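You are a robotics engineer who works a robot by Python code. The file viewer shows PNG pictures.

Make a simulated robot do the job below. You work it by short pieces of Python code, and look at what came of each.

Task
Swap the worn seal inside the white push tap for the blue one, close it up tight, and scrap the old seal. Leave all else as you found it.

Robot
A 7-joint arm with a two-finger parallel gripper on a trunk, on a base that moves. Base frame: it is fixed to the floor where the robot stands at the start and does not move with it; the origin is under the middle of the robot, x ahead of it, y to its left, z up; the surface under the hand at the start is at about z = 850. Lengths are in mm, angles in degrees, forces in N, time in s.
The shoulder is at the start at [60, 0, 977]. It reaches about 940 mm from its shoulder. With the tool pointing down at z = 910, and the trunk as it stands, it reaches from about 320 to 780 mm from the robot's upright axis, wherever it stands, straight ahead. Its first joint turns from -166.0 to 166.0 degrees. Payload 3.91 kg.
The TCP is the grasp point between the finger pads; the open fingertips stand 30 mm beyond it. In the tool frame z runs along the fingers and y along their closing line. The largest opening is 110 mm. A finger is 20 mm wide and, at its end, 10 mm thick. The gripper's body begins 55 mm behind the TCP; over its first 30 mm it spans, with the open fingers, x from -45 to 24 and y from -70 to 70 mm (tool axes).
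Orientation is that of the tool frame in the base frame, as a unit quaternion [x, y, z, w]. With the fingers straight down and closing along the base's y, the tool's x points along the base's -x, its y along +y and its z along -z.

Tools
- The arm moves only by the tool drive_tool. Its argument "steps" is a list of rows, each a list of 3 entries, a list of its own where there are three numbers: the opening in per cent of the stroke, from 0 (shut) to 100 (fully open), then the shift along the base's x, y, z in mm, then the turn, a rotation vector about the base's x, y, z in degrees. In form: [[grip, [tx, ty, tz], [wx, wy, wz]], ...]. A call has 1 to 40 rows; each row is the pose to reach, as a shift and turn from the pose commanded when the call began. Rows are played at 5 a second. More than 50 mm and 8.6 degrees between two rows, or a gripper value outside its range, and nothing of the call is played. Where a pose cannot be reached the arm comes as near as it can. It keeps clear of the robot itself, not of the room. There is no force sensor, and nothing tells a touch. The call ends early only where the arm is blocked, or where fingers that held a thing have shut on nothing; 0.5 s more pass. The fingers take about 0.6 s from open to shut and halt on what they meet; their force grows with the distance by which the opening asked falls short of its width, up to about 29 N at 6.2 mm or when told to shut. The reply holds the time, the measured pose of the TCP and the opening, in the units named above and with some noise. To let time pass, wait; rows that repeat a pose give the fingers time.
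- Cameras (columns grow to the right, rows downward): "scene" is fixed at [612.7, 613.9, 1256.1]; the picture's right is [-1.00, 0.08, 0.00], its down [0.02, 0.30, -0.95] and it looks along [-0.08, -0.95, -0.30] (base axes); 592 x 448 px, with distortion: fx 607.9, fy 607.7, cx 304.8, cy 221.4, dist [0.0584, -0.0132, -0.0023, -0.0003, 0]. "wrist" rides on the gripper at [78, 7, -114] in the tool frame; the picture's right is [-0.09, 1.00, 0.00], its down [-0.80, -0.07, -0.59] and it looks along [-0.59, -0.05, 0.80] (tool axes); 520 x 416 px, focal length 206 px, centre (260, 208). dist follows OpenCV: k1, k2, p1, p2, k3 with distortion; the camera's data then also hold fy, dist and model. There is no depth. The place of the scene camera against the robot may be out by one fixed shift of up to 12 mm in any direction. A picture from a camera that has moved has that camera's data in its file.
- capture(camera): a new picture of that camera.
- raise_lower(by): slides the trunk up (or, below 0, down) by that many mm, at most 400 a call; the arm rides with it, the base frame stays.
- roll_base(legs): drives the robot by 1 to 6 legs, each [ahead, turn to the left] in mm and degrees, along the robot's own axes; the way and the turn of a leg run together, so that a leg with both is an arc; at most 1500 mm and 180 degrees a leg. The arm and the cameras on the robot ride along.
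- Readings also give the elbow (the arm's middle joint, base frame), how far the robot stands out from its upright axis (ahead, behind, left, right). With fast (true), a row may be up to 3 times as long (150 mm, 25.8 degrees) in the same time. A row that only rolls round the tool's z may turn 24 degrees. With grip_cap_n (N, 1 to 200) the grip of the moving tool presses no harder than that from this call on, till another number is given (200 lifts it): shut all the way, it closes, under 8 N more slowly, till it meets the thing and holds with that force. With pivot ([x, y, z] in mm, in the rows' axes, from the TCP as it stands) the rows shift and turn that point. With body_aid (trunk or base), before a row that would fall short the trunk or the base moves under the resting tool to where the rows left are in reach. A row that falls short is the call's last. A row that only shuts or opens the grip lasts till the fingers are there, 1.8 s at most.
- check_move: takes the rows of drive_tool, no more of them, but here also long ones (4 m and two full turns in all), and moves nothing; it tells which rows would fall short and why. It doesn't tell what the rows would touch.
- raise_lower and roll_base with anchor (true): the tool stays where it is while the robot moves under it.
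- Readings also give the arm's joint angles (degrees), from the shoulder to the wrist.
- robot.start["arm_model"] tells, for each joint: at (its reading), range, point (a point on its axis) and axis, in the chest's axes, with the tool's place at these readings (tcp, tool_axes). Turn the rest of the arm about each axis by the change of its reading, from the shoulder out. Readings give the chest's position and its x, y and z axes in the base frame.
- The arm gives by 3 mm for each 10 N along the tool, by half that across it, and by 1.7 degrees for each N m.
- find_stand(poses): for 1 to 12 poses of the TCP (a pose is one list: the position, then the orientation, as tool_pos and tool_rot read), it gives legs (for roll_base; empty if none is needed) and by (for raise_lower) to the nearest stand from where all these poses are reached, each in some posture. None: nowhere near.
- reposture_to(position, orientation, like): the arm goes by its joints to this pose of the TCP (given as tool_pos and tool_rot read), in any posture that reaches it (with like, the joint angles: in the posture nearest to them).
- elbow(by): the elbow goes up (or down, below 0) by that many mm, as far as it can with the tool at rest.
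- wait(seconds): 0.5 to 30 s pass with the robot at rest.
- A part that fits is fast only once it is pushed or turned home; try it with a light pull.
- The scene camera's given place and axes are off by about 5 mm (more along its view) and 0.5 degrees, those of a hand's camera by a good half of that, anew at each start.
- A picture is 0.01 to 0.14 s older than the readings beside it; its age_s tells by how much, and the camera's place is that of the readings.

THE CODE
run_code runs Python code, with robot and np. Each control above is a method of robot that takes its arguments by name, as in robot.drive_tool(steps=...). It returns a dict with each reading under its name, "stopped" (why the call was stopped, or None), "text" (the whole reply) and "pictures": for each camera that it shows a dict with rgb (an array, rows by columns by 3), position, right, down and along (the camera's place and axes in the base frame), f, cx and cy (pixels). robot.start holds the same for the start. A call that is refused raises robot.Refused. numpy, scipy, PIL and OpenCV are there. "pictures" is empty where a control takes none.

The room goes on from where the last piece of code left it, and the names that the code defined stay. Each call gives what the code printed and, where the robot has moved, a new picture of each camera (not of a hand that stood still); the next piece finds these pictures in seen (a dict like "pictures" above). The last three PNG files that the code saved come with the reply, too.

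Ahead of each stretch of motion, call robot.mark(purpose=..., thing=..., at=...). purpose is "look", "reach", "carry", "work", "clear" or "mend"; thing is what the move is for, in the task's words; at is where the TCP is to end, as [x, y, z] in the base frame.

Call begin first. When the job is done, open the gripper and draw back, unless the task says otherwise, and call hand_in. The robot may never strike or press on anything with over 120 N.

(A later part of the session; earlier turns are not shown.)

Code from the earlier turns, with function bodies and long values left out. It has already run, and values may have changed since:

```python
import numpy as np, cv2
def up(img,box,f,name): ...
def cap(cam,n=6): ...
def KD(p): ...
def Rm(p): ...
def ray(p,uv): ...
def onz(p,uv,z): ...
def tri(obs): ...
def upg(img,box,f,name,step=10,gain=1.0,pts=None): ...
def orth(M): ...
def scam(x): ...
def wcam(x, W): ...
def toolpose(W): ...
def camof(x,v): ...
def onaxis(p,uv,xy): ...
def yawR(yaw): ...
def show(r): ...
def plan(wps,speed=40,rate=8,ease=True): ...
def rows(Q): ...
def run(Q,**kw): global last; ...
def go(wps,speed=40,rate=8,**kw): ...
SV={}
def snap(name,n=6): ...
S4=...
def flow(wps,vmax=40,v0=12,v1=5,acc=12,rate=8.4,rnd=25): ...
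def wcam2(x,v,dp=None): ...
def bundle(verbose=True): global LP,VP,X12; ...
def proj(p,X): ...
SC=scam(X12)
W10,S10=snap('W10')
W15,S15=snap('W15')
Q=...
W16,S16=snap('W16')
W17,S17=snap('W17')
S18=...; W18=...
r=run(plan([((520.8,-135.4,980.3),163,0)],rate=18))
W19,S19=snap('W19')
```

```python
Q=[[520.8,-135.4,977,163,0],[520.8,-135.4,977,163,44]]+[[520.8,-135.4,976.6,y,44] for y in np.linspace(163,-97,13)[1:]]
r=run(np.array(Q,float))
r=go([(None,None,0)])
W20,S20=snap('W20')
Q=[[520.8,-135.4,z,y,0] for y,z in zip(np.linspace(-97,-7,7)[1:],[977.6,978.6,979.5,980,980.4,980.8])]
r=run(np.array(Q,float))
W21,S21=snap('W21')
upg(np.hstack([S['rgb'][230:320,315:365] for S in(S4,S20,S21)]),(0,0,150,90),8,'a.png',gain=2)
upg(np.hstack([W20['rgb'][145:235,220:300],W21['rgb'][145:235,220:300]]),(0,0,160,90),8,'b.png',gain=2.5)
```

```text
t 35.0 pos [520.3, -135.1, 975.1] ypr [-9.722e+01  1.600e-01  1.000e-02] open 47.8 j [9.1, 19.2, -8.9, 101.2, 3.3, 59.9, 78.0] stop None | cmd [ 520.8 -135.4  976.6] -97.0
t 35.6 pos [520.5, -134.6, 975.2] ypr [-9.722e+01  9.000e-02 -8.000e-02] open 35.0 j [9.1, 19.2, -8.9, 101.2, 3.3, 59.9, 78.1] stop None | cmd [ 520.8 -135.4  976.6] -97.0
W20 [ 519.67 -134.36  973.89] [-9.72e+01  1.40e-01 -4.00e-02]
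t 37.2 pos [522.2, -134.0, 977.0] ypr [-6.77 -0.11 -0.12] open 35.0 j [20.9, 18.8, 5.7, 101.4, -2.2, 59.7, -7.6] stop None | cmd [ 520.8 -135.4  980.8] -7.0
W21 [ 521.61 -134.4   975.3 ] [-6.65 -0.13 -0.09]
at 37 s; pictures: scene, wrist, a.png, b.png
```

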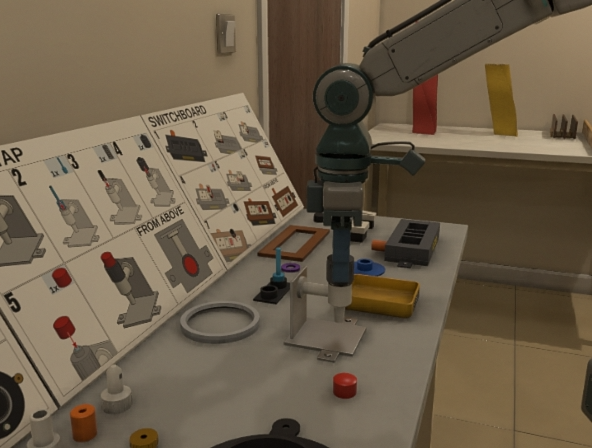

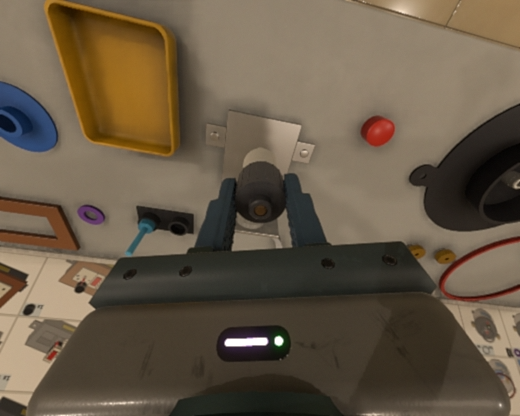

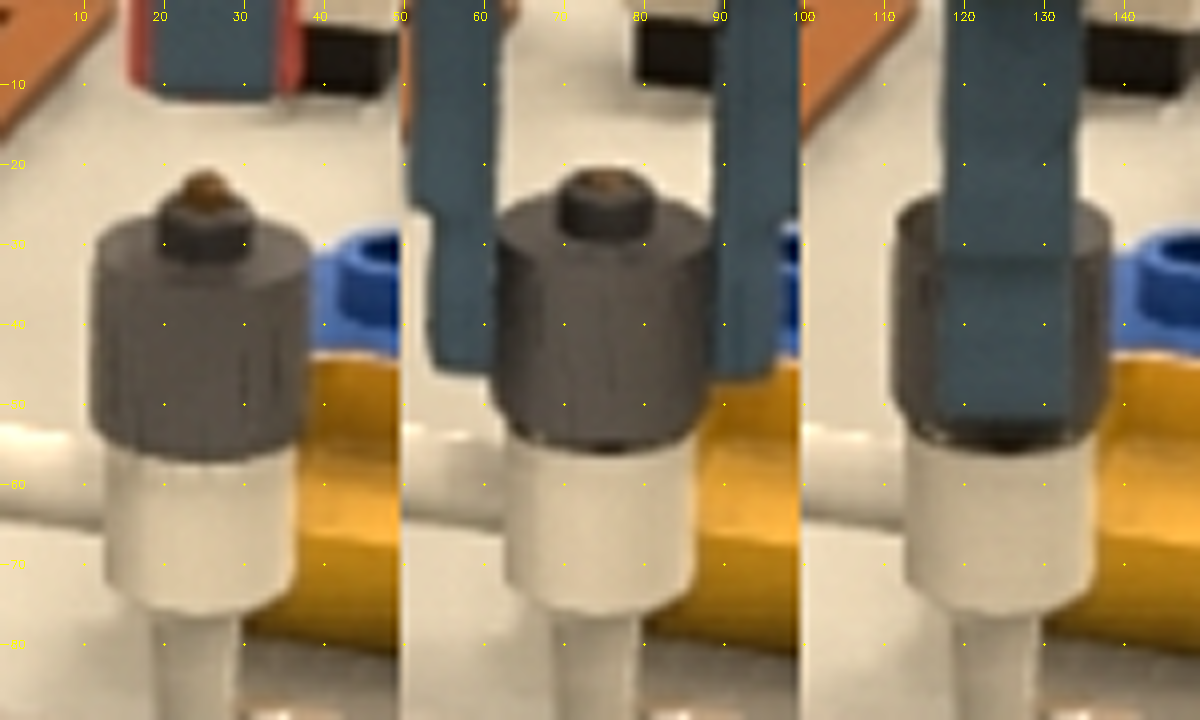

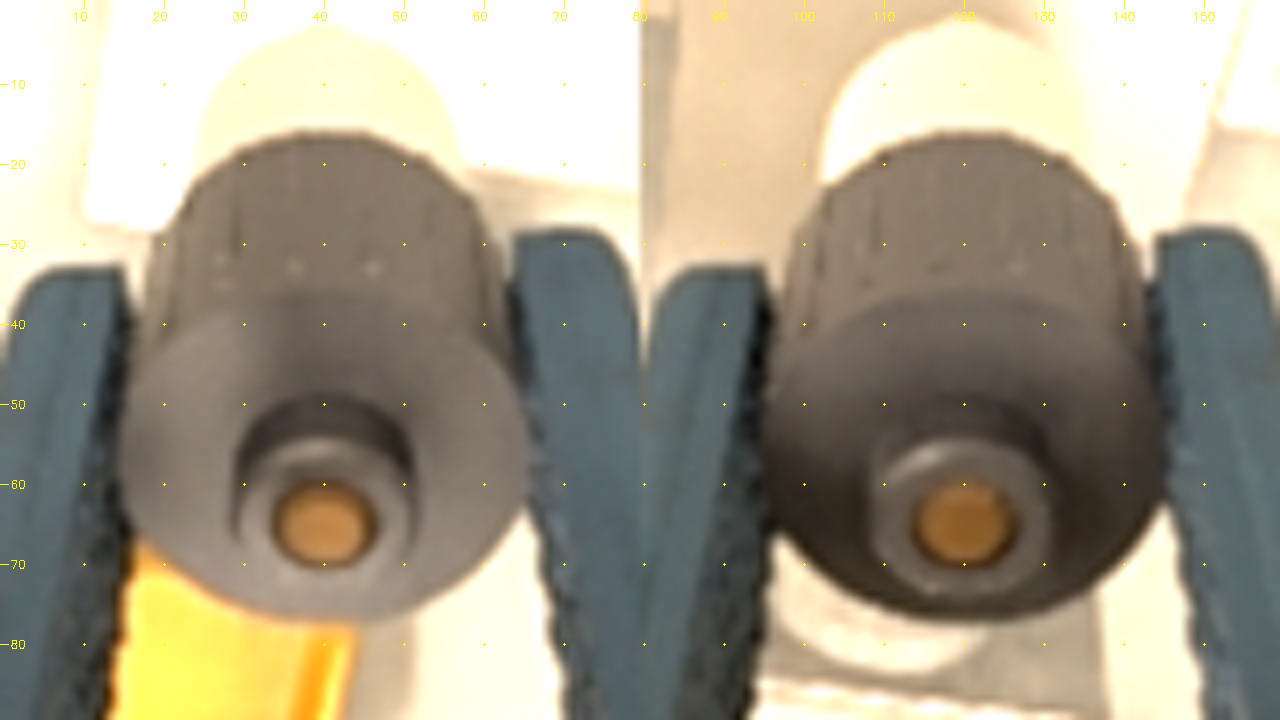

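```python
from scipy.ndimage import map_coordinates
from scipy.optimize import minimize
def edge_v(S,u0,u1,v0,v1):
    g=S['rgbf'][v0:v1,u0:u1].mean(2)
    top=g[:2].mean(0);bot=g[-2:].mean(0)
    return v0-.5+((g-bot)/(top-bot)).sum(0).mean()
for n,a in (('W4',0),('W10',0),('W11',173),('W15',335),('W17',508),('W21',768)):
    print(n,a,edge_v(SV[n],329,332,250,264).round(2), edge_v(SV[n],350,352,250,264).round(2))
for n,a in (('W4',0),('W16',423),('W18',598),('W20',678),('W19',678)):
    print(n,a,edge_v(SV[n],330,333,248,262).round(2),edge_v(SV[n],350,352,250,264).round(2))
```

```text
W4 0 257.6 257.97
W10 0 259.62 251.93
W11 173 256.59 257.48
W15 335 254.57 260.5
W17 508 255.34 256.98
W21 768 254.09 256.49
W4 0 257.28 257.97
W16 423 255.63 256.95
W18 598 255.09 256.71
W20 678 254.73 256.45
W19 678 262.61 259.02
at 37 s; pictures: none, as the robot has not moved
```

```python
r=run(plan([((520.8,-135.4,982.5),83,0)],rate=18))
W22,S22=snap('W22')
print(edge_v(S22,330,333,246,262))
upg(np.hstack([S['rgb'][230:320,315:365] for S in(S4,S18,S22)]),(0,0,150,90),8,'a.png',gain=2)
upg(np.hstack([W21['rgb'][145:235,220:300],W22['rgb'][145:235,220:300]]),(0,0,160,90),8,'b.png',gain=2.5)
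```

```text
t 38.8 pos [522.2, -134.0, 977.5] ypr [83.19  0.   -0.  ] open 35.0 j [32.9, 19.8, 20.6, 101.2, -7.7, 60.4, -92.8] stop None | cmd [ 520.8 -135.4  982.5] 83.0
W22 [ 521.91 -135.22  976.41] [ 8.327e+01 -0.000e+00  8.000e-02]
254.59217163361322
at 39 s; pictures: scene, wrist, a.png, b.png
```

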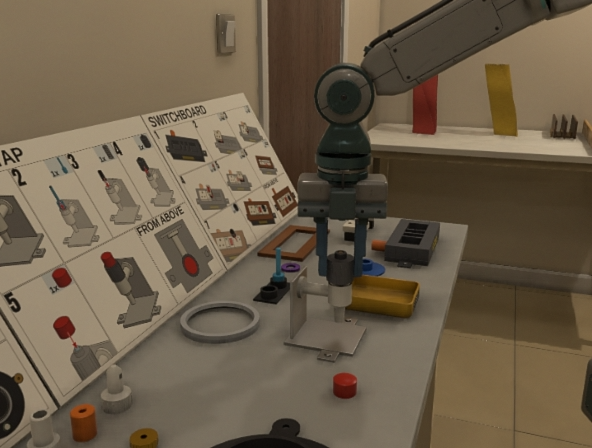

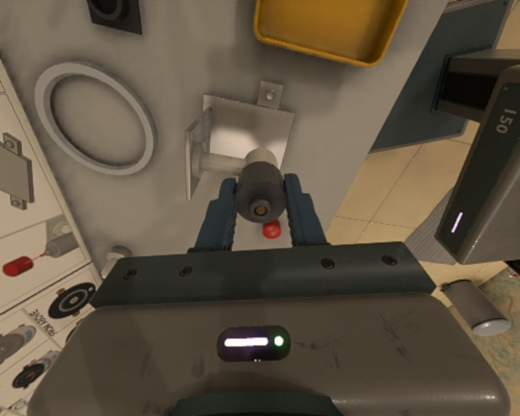

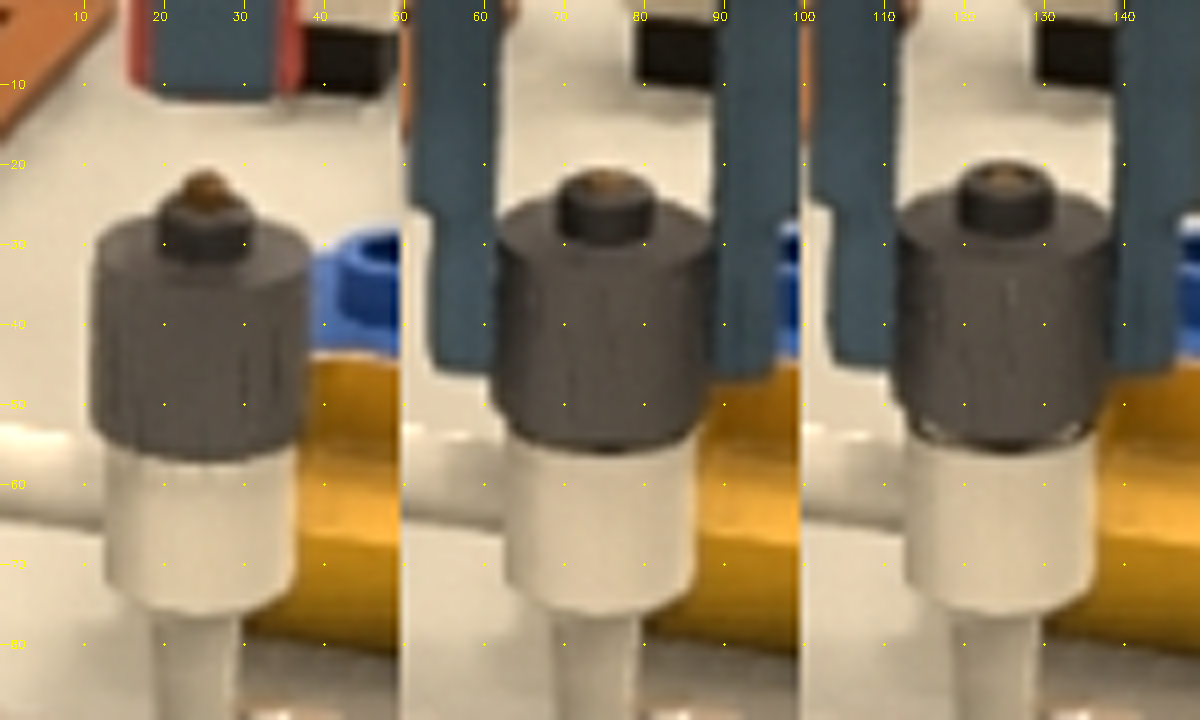

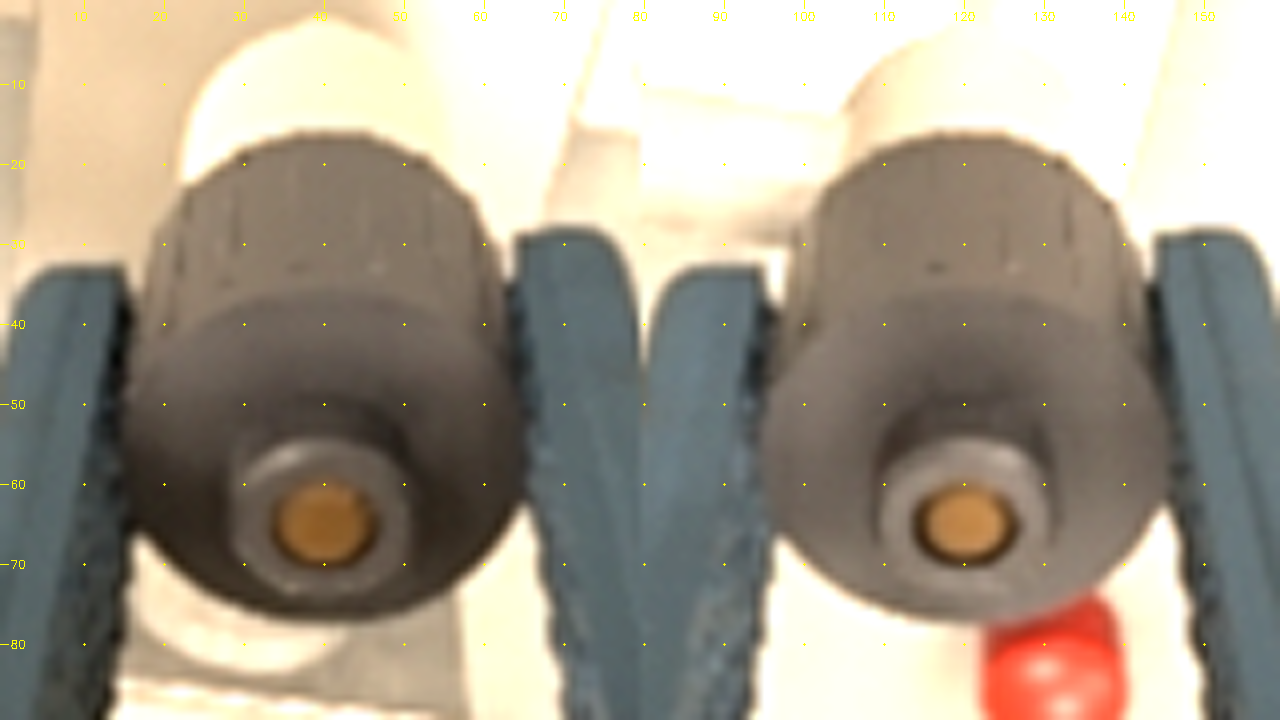

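```python
r=run(plan([((520.8,-135.4,983.1),163,0)],rate=18))
W23,S23=snap('W23')
upg(np.hstack([S['rgb'][230:320,315:365] for S in(S4,S19,S23)]),(0,0,150,90),8,'a.png',gain=2)
upg(np.hstack([W22['rgb'][145:235,220:300],W23['rgb'][145:235,220:300]]),(0,0,160,90),8,'b.png',gain=2.5)
```

```text
t 40.3 pos [520.7, -136.1, 977.6] ypr [1.6275e+02 1.0000e-01 1.3000e-01] open 35.0 j [45.8, 22.3, 37.4, 101.2, -15.2, 61.6, -165.9] stop None | cmd [ 520.8 -135.4  983.1] 163.0
W23 [ 519.91 -134.89  976.2 ] [1.6281e+02 9.0000e-02 1.6000e-01]
at 40 s; pictures: scene, wrist, a.png, b.png
```

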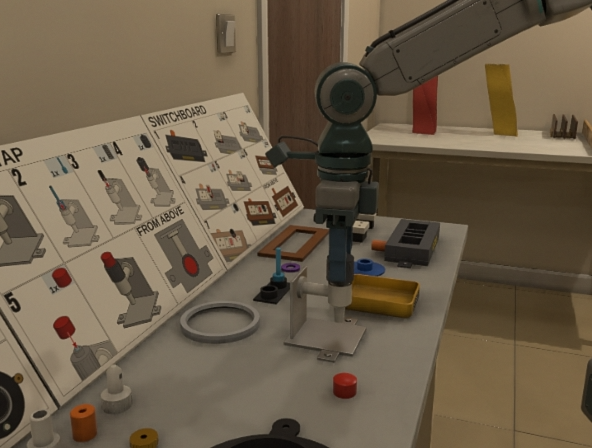

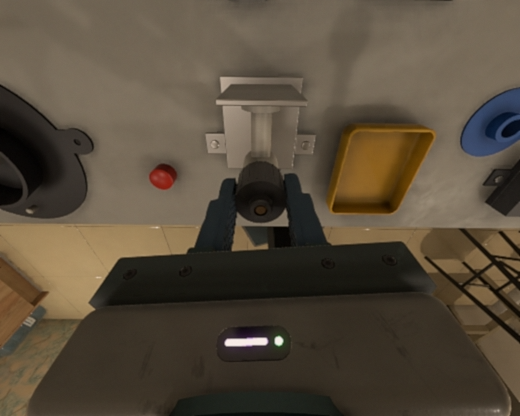

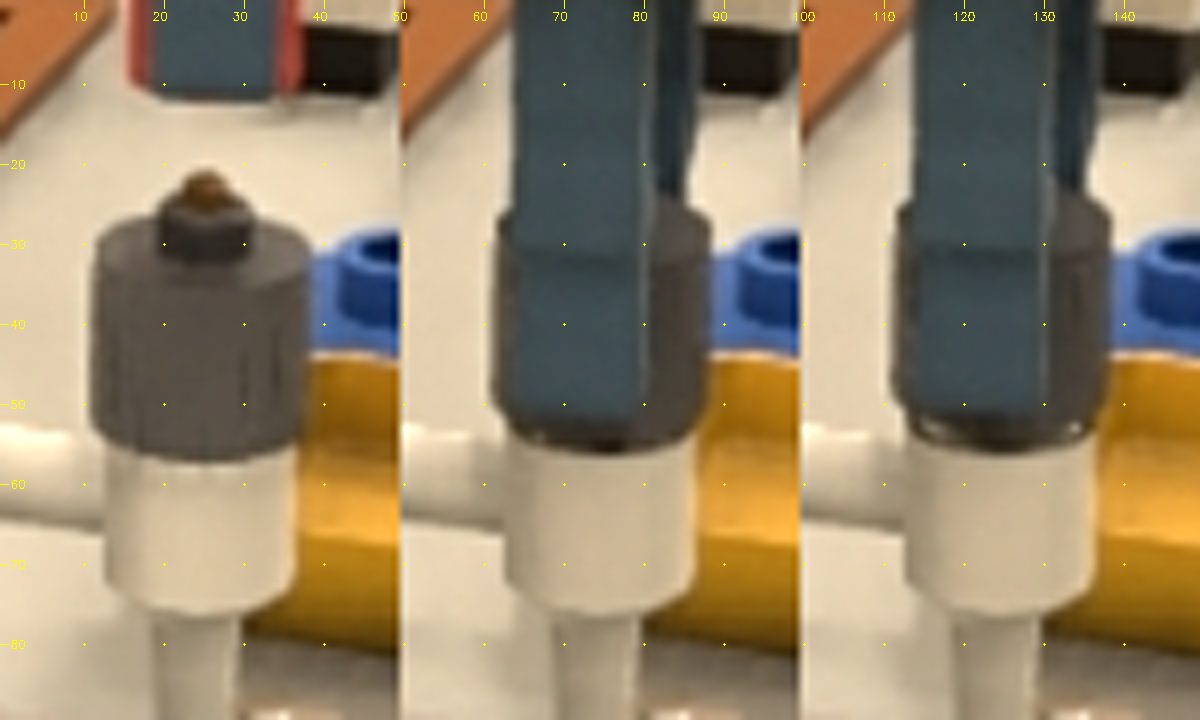

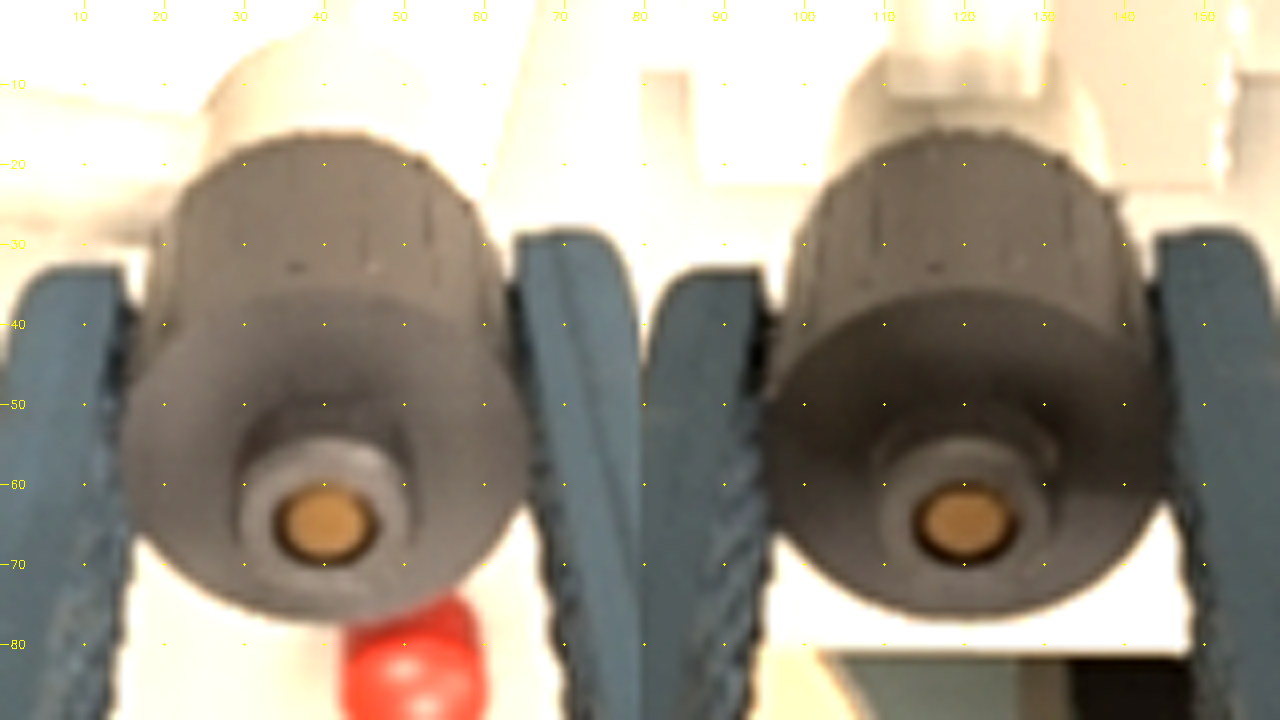

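```python
Q=[[520.8,-135.4,978.4,163,0],[520.8,-135.4,978.4,163,44]]+[[520.8,-135.4,978.2,y,44] for y in np.linspace(163,-187,17)[1:]]
r=run(np.array(Q,float))
r=go([(None,None,0)])
W24,S24=snap('W24')
Q=[[520.8,-135.4,z,y,0] for y,z in zip(np.linspace(-187,-7,11)[1:],[979.5,981,982,982.4,982.6,982.8,983,983.2,983.4,983.6])]
r=run(np.array(Q,float))
W25,S25=snap('W25')
upg(np.hstack([S['rgb'][230:320,315:365] for S in(S21,S24,S25)]),(0,0,150,90),8,'a.png',gain=2)
upg(np.hstack([W24['rgb'][145:235,220:300],W25['rgb'][145:235,220:300]]),(0,0,160,90),8,'b.png',gain=2.5)
```

```text
t 44.5 pos [520.9, -136.2, 978.0] ypr [ 1.7289e+02 -1.3000e-01  2.2000e-01] open 48.3 j [-4.0, 20.4, -25.5, 101.0, 10.2, 60.8, 161.9] stop None | cmd [ 520.8 -135.4  978.2] -187.0
t 45.0 pos [520.4, -136.1, 977.9] ypr [172.89   0.    -0.  ] open 35.2 j [-4.1, 20.4, -25.6, 101.1, 10.0, 60.6, 162.1] stop None | cmd [ 520.8 -135.4  978.2] -187.0
W24 [ 520.98 -134.19  976.51] [ 1.7296e+02 -1.0000e-02  9.0000e-02]
t 47.4 pos [522.1, -135.4, 983.9] ypr [-7.11 -0.23 -0.01] open 35.2 j [19.8, 18.5, 4.2, 100.5, -1.4, 60.8, -8.1] stop None | cmd [ 520.8 -135.4  983.6] -7.0
W25 [ 520.73 -136.11  982.6 ] [-7.01 -0.24  0.09]
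at 47 s; pictures: scene, wrist, a.png, b.png
```

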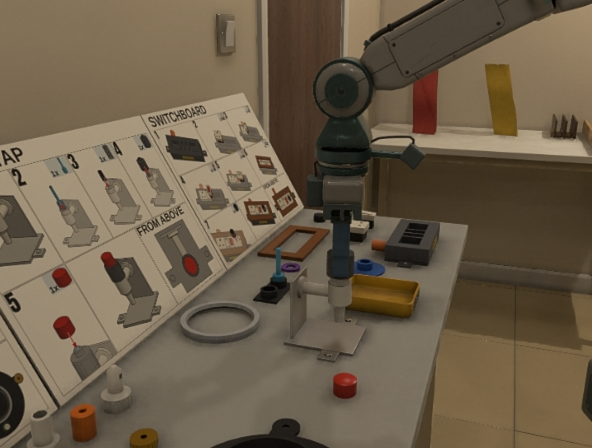

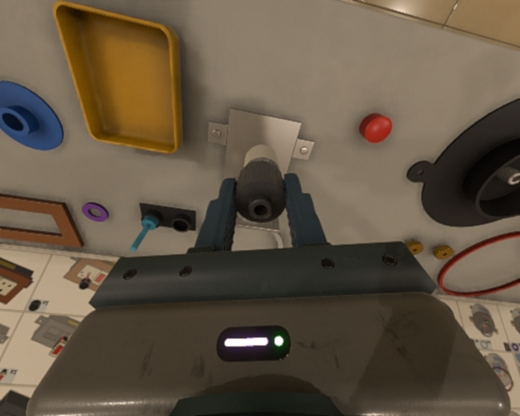

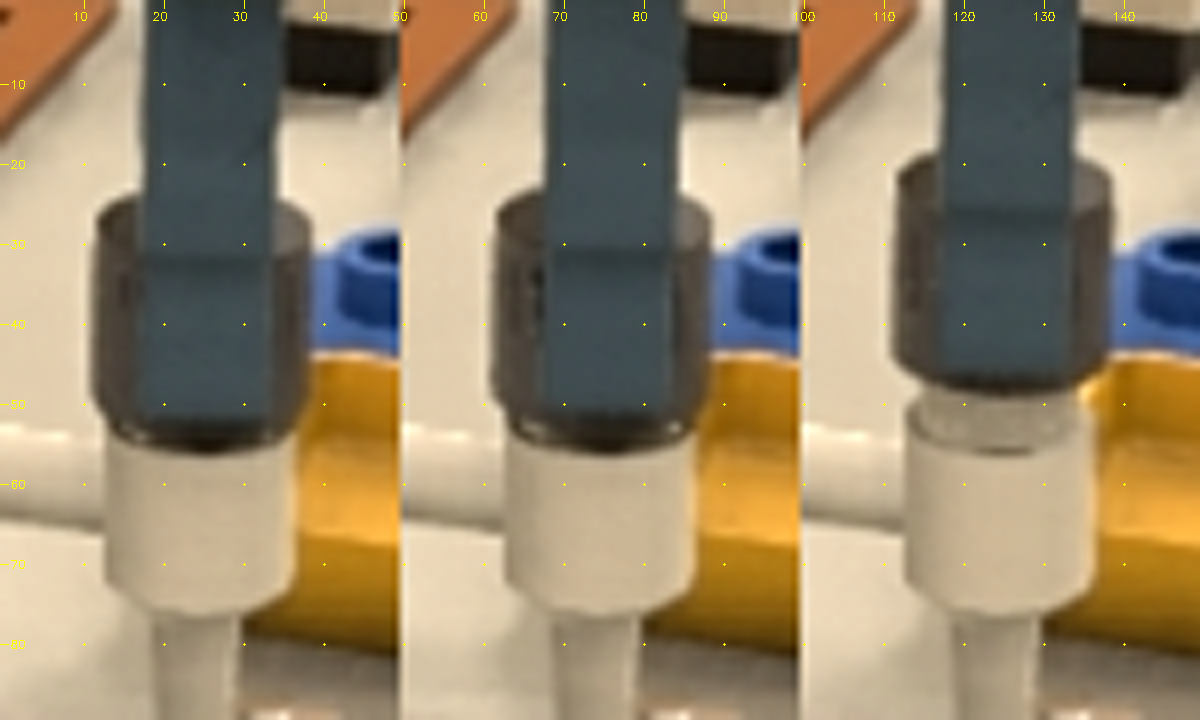

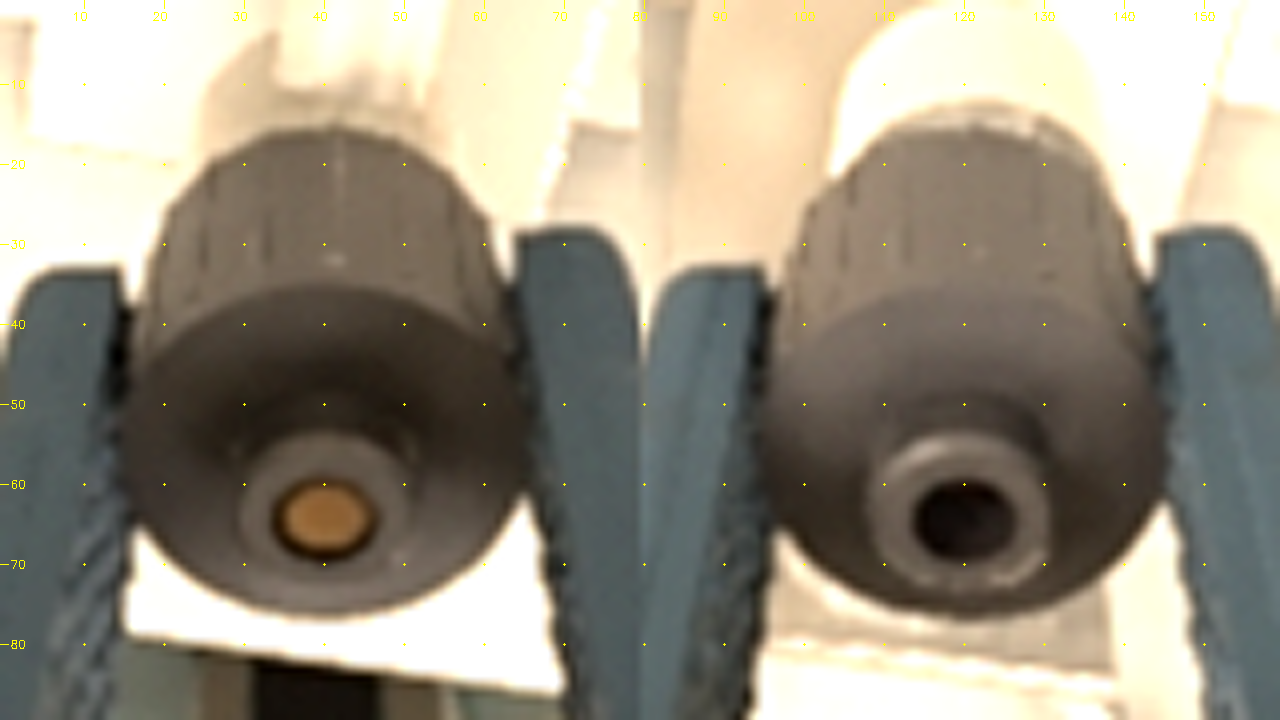

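```python
robot.mark(purpose="carry",thing="grey screw cap of the push tap",at=[603,-42,888])
r=run(flow([((520.8,-135.4,1032),None,0)],vmax=12,v0=4,v1=6,acc=5))
W26,S26=snap('W26')
upg(S26['rgb'],(300,200,380,310),10,'a.png',gain=1.7)
upg(W26['rgb'],(205,115,315,235),8,'c.png',gain=1.5)
```

```text
t 48.9 pos [521.2, -135.5, 1030.9] ypr [-7.34 -0.11 -0.01] open 35.2 j [19.7, 16.0, 4.1, 95.9, -1.1, 68.0, -8.1] stop None | cmd [ 520.8 -135.4 1032. ] -7.0
W26 [ 519.41 -134.85 1030.94] [-7.27 -0.12  0.09]
at 49 s; pictures: scene, wrist, a.png, c.png
```

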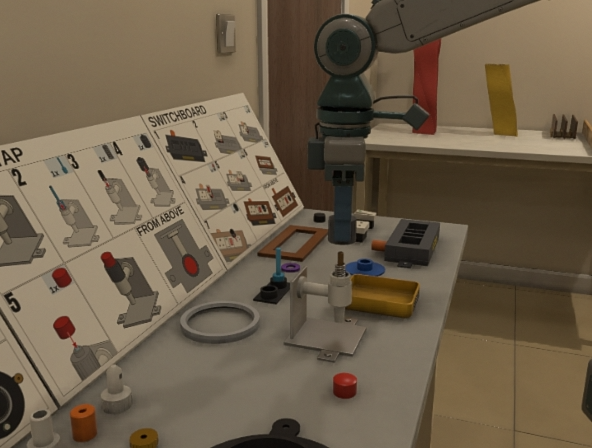

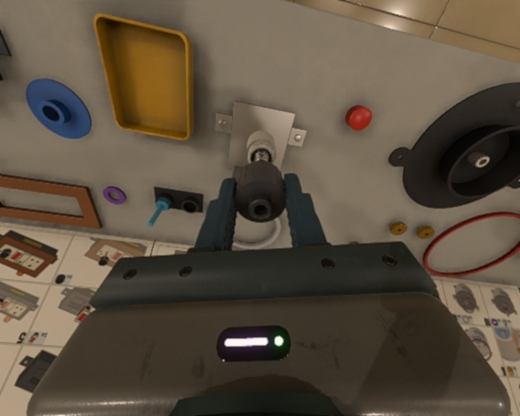

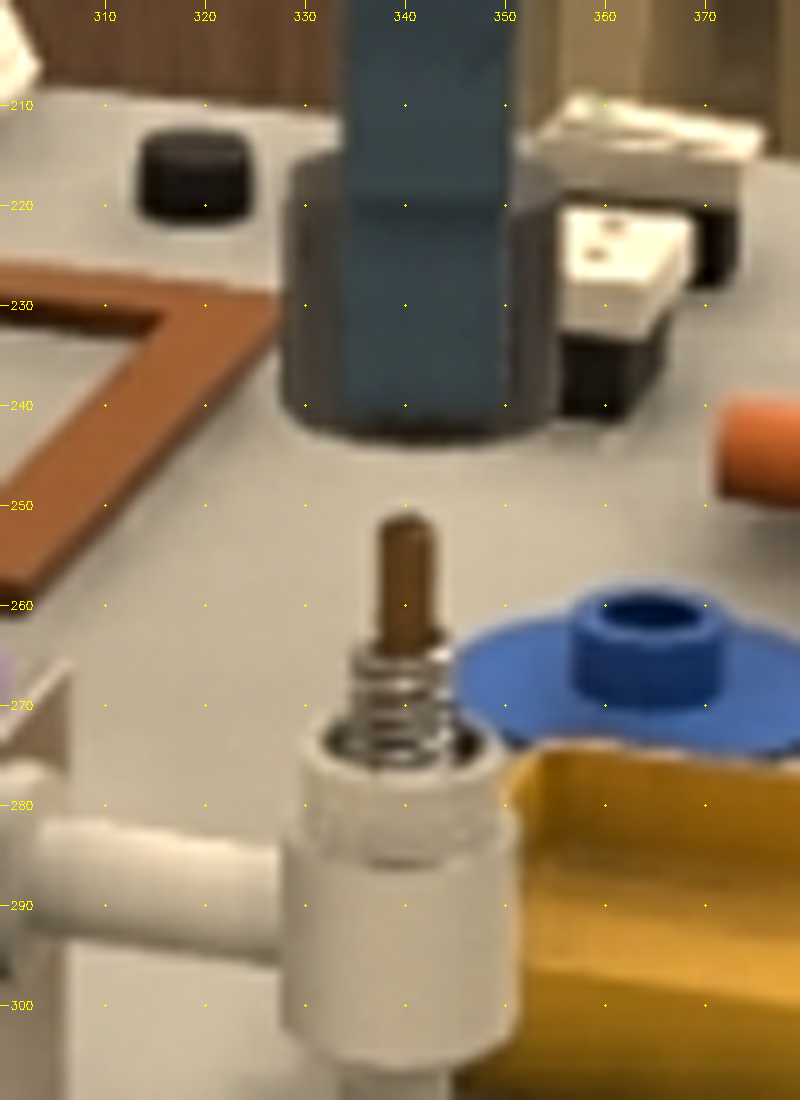

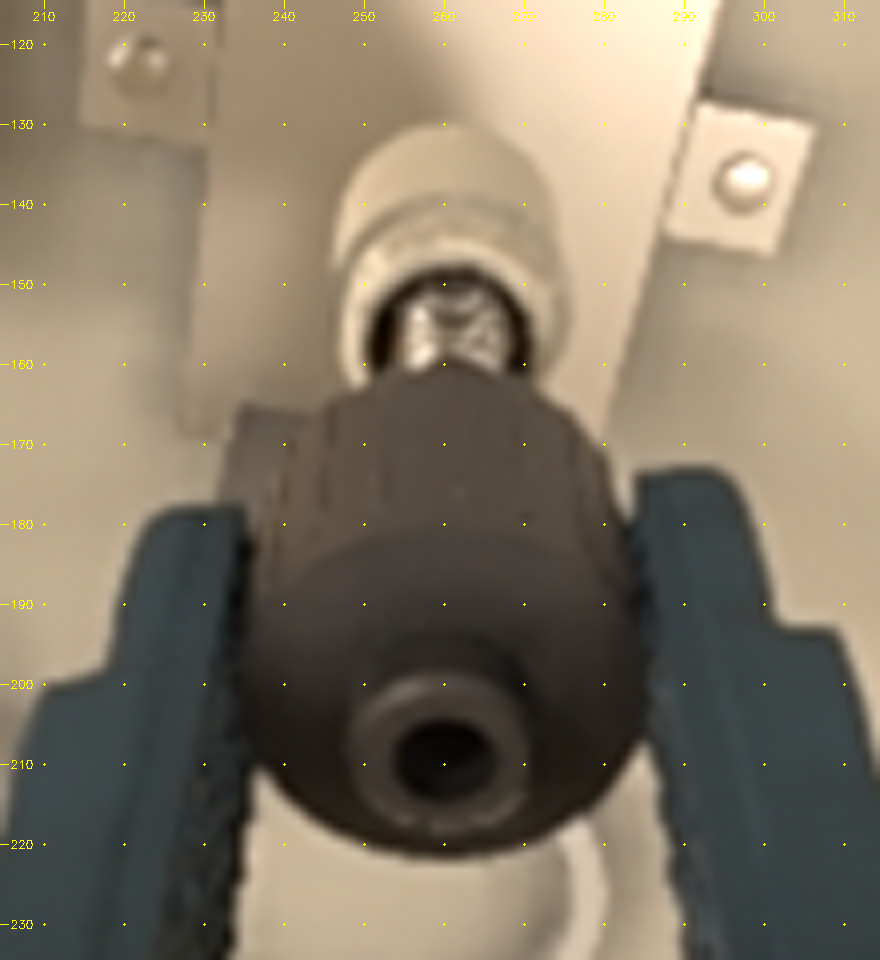

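```python
AX=np.array([520.6,-135.6])
for k,uv in {'spring top':(339.7,264.7),'neck top':(339.7,273.7),'shoulder':(339.5,282)}.items(): print(k,onaxis(SC,uv,AX).round(1))
CAP=np.array([615,-25.])
r=run(flow([((580,-66,1025),None,0),((615,-25,960),None,0),((615,-25,888.7),None,0)],v1=1,rnd=35))
W27,S27=snap('W27')
upg(S27['rgb'],(215,310,335,420),8,'a.png',gain=1.5,pts=proj(SC,[[615+18*np.cos(a),-25+18*np.sin(a),850.7] for a in np.linspace(0,6.28,24)]))
upg(np.hstack([W26['rgb'][145:235,220:300],W27['rgb'][145:235,220:300]]),(0,0,160,90),8,'b.png',gain=2)
```

```text
spring top [ 521.1 -135.7  958.3]
neck top [ 520.8 -135.6  945.6]
shoulder [ 520.8 -135.6  933.7]
t 51.4 pos [614.7, -26.4, 888.9] ypr [-6.77 -0.11 -0.01] open 35.2 j [8.3, 35.3, 7.9, 90.6, -5.6, 54.5, 8.3] stop None | cmd [615.  -25.  888.7] -7.0
W27 [614.41 -26.81 886.32] [-6.76 -0.1   0.02]
at 51 s; pictures: scene, wrist, a.png, b.png
```

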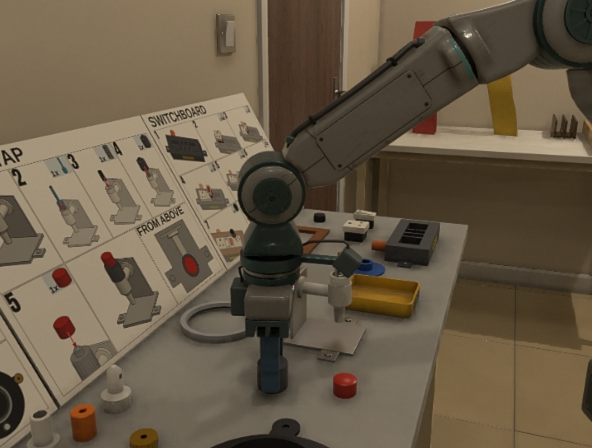

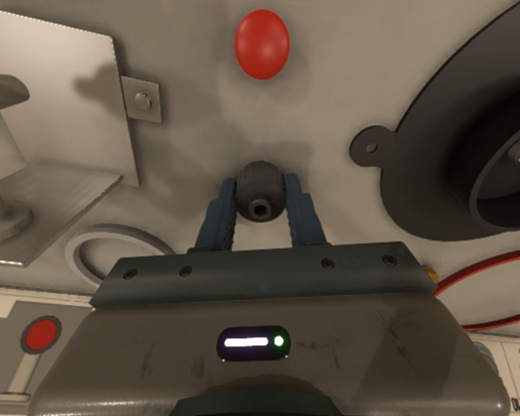

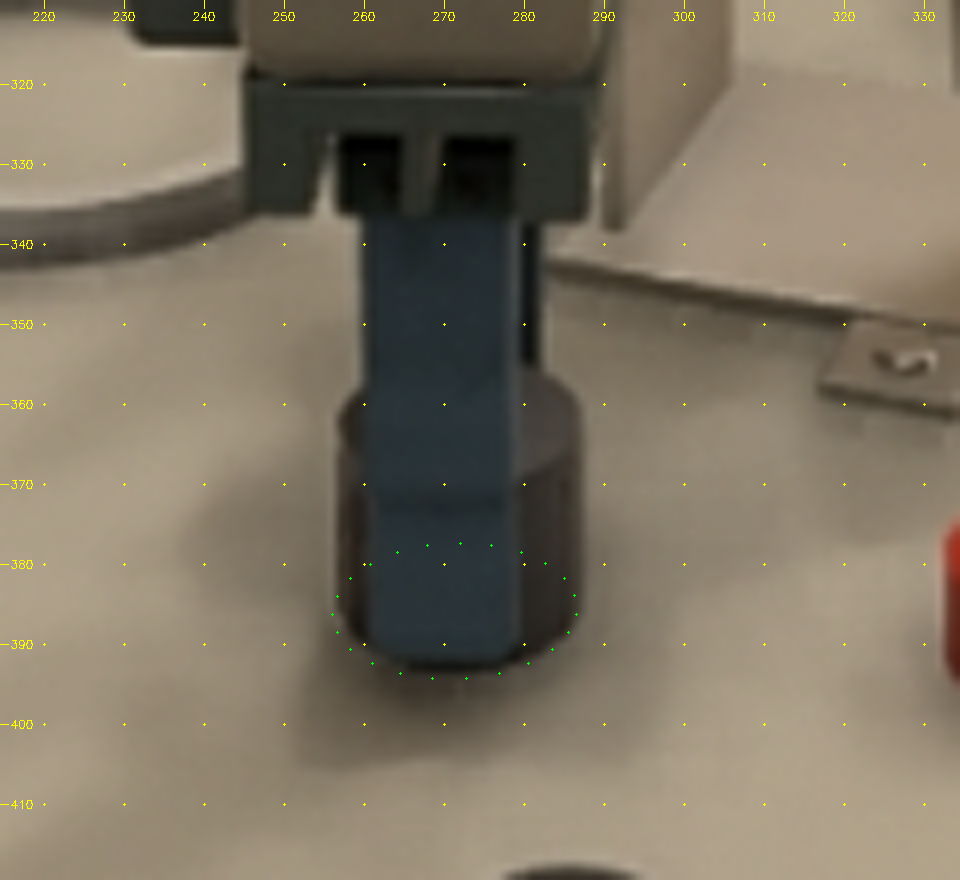

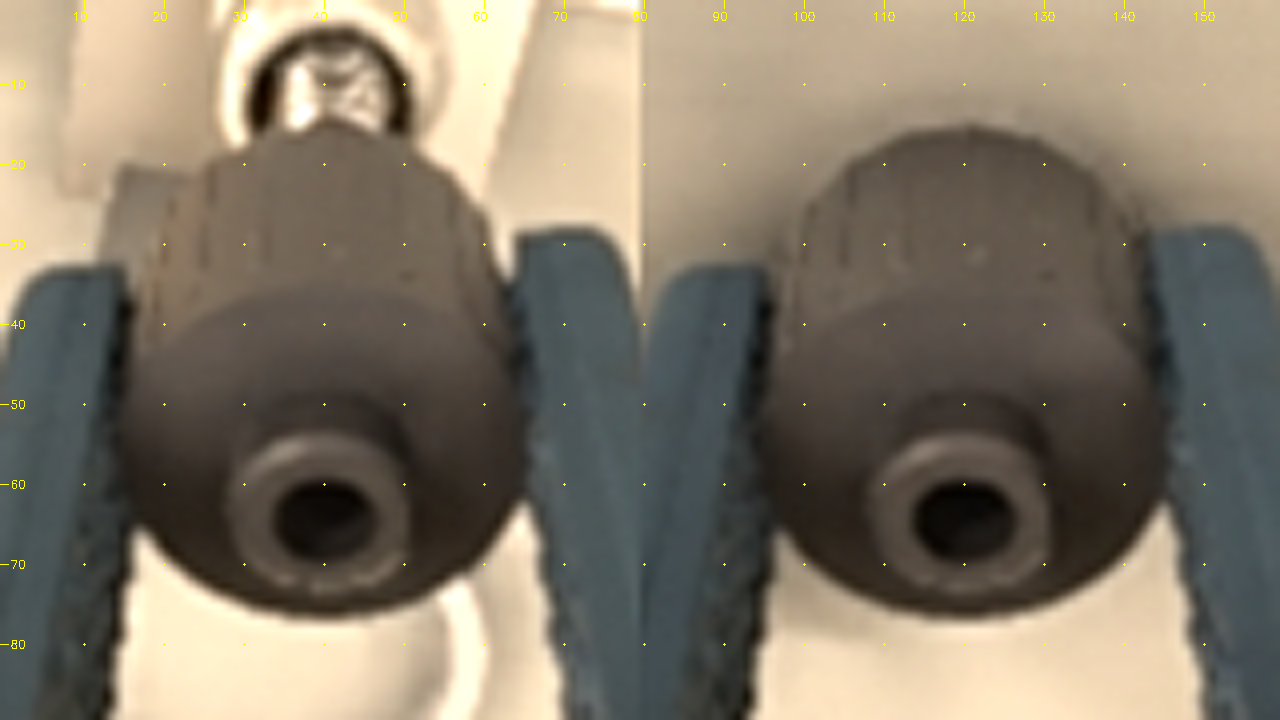

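```python
robot.mark(purpose="clear",thing="grey screw cap of the push tap",at=[615,-25,889])
r=go([(None,None,46)])
W28,S28=snap('W28')
robot.mark(purpose="reach",thing="spring inside the push tap",at=[520.6,-135.6,978])
r=run(flow([((615,-25,965),None,46),((575,-72,1030),None,32),((520.8,-135.4,1030),None,27),((520.8,-135.4,979.6),None,27)],v1=1,rnd=25))
W29,S29=snap('W29')
upg(S29['rgb'],(300,220,380,310),10,'a.png',gain=1.7,pts=proj(SC,np.array([520.6,-135.6,978])+yawR(-7).apply([[x,23.8,30] for x in(-10,0,10)])))
upg(np.hstack([W27['rgb'][145:235,220:300],W28['rgb'][145:235,220:300]]),(0,0,160,90),8,'b.png',gain=2)
upg(W29['rgb'],(215,135,305,235),10,'c.png',gain=1.5)
```

```text
t 51.9 pos [615.2, -27.4, 889.3] ypr [-6.77 -0.11 -0.01] open 51.0 j [8.3, 35.2, 7.9, 90.5, -5.6, 54.6, 8.3] stop None | cmd [615.  -25.  888.7] -7.0
W28 [614.37 -28.13 887.86] [-6.78 -0.13  0.03]
t 54.8 pos [521.6, -136.3, 979.1] ypr [-6.77  0.22  0.13] open 30.2 j [20.5, 19.0, 5.1, 100.9, -1.8, 60.5, -8.0] stop None | cmd [ 520.8 -135.4  979.6] -7.0
W29 [ 519.62 -136.14  977.28] [-6.72  0.16  0.03]
at 55 s; pictures: scene, wrist, a.png, b.png, c.png
```

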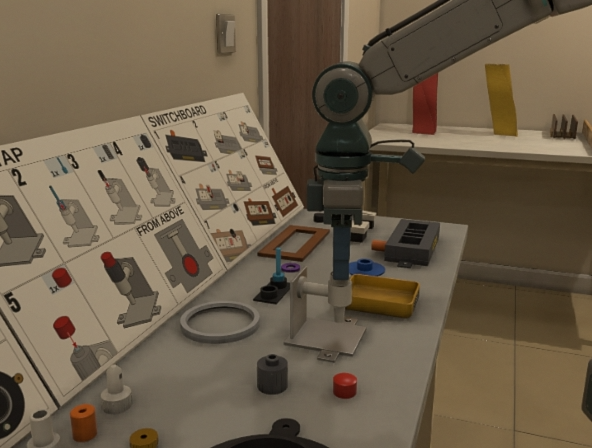

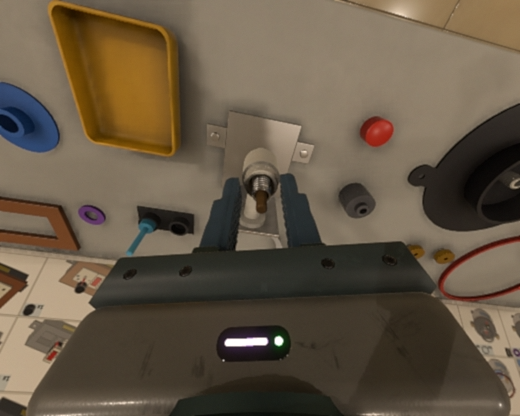

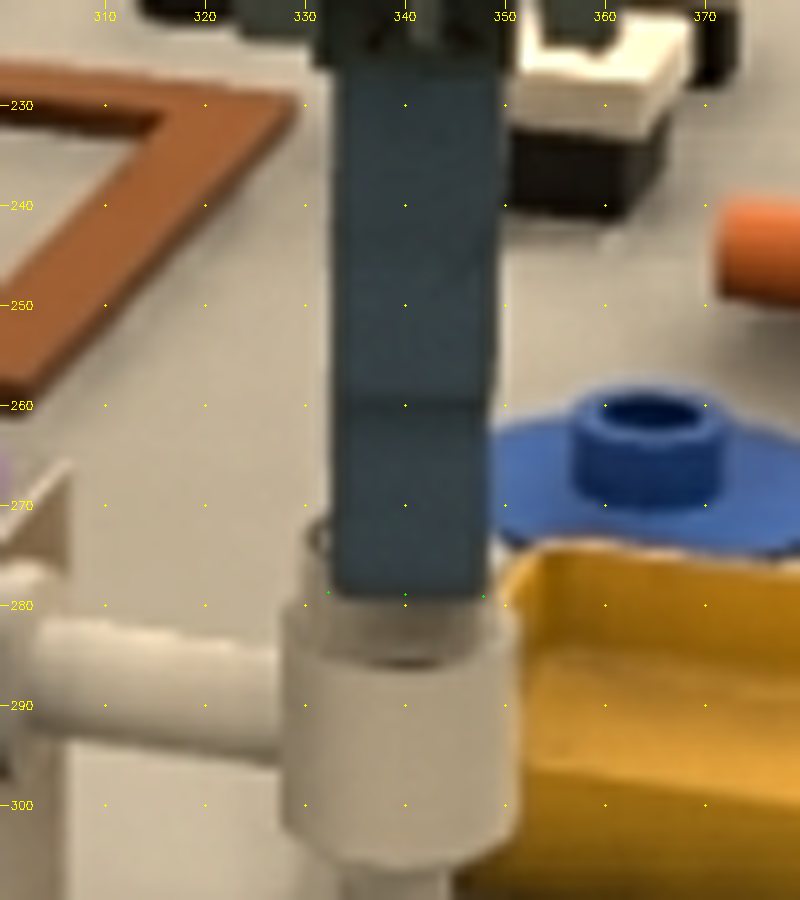

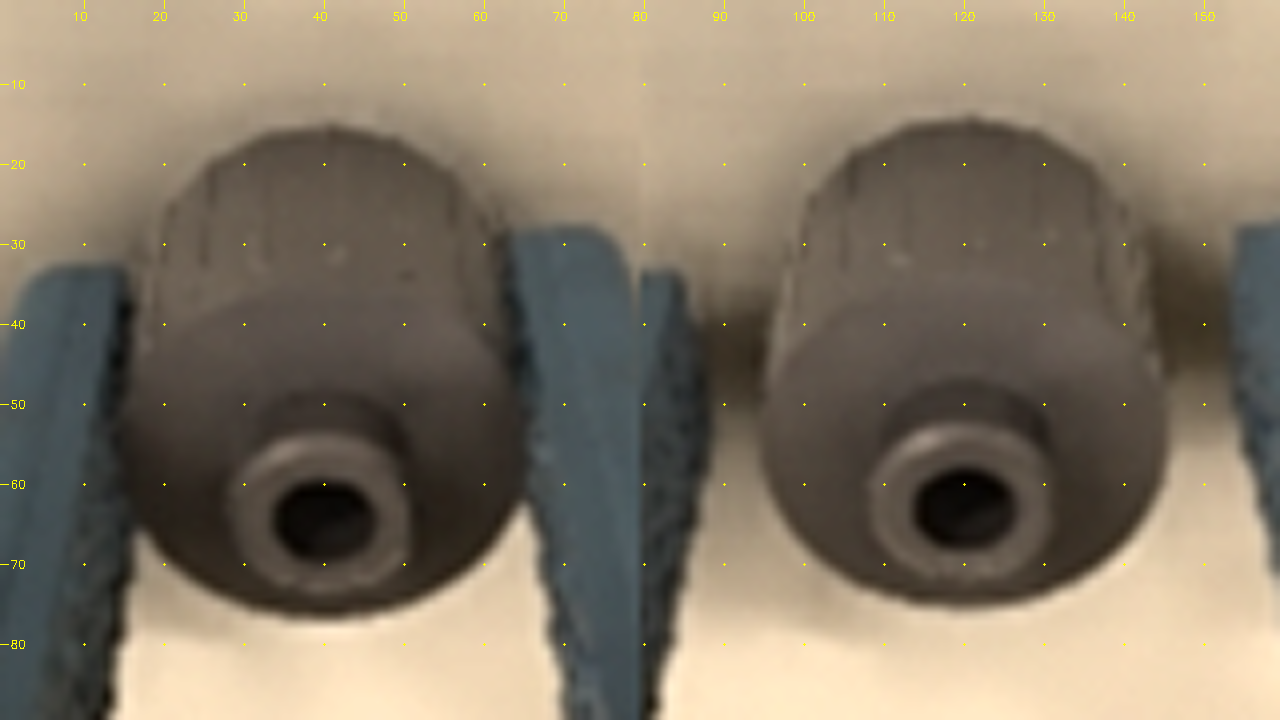

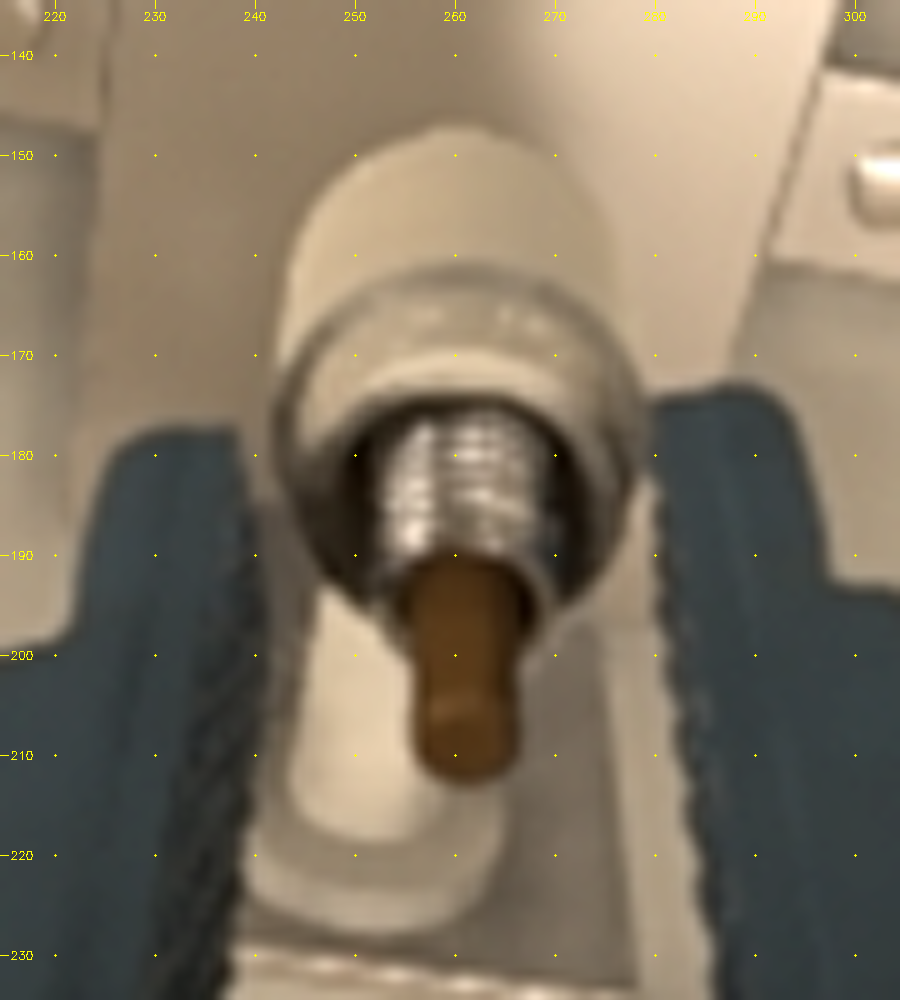

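```python
r=go([(None,None,0)],grip_cap_n=15)
W30,S30=snap('W30')
assert 10<r['opening']<17
robot.mark(purpose="carry",thing="spring inside the push tap",at=[612.6,-276.9,902])
r=run(flow([((520.8,-135.4,1038),None,0)],vmax=14,v0=3,v1=6,acc=5))
W31,S31=snap('W31')
upg(S31['rgb'],(300,200,380,310),10,'a.png',gain=1.7)
upg(np.hstack([W30['rgb'][135:225,230:290],W31['rgb'][135:225,230:290]]),(0,0,120,90),10,'b.png',gain=1.6)
```

```text
t 55.7 pos [521.7, -136.7, 979.3] ypr [-6.77  0.22  0.13] open 13.7 j [20.5, 19.0, 5.1, 100.8, -1.9, 60.5, -8.0] stop None | cmd [ 520.8 -135.4  979.6] -7.0
W30 [ 519.72 -136.54  977.38] [-6.72  0.16  0.03]
t 57.3 pos [520.2, -135.9, 1037.0] ypr [-6.77  0.22  0.13] open 13.6 j [20.5, 15.9, 5.0, 95.1, -1.4, 69.4, -8.4] stop None | cmd [ 520.8 -135.4 1038. ] -7.0
W31 [ 518.73 -135.37 1037.51] [-6.75  0.2   0.09]
at 57 s; pictures: scene, wrist, a.png, b.png
```

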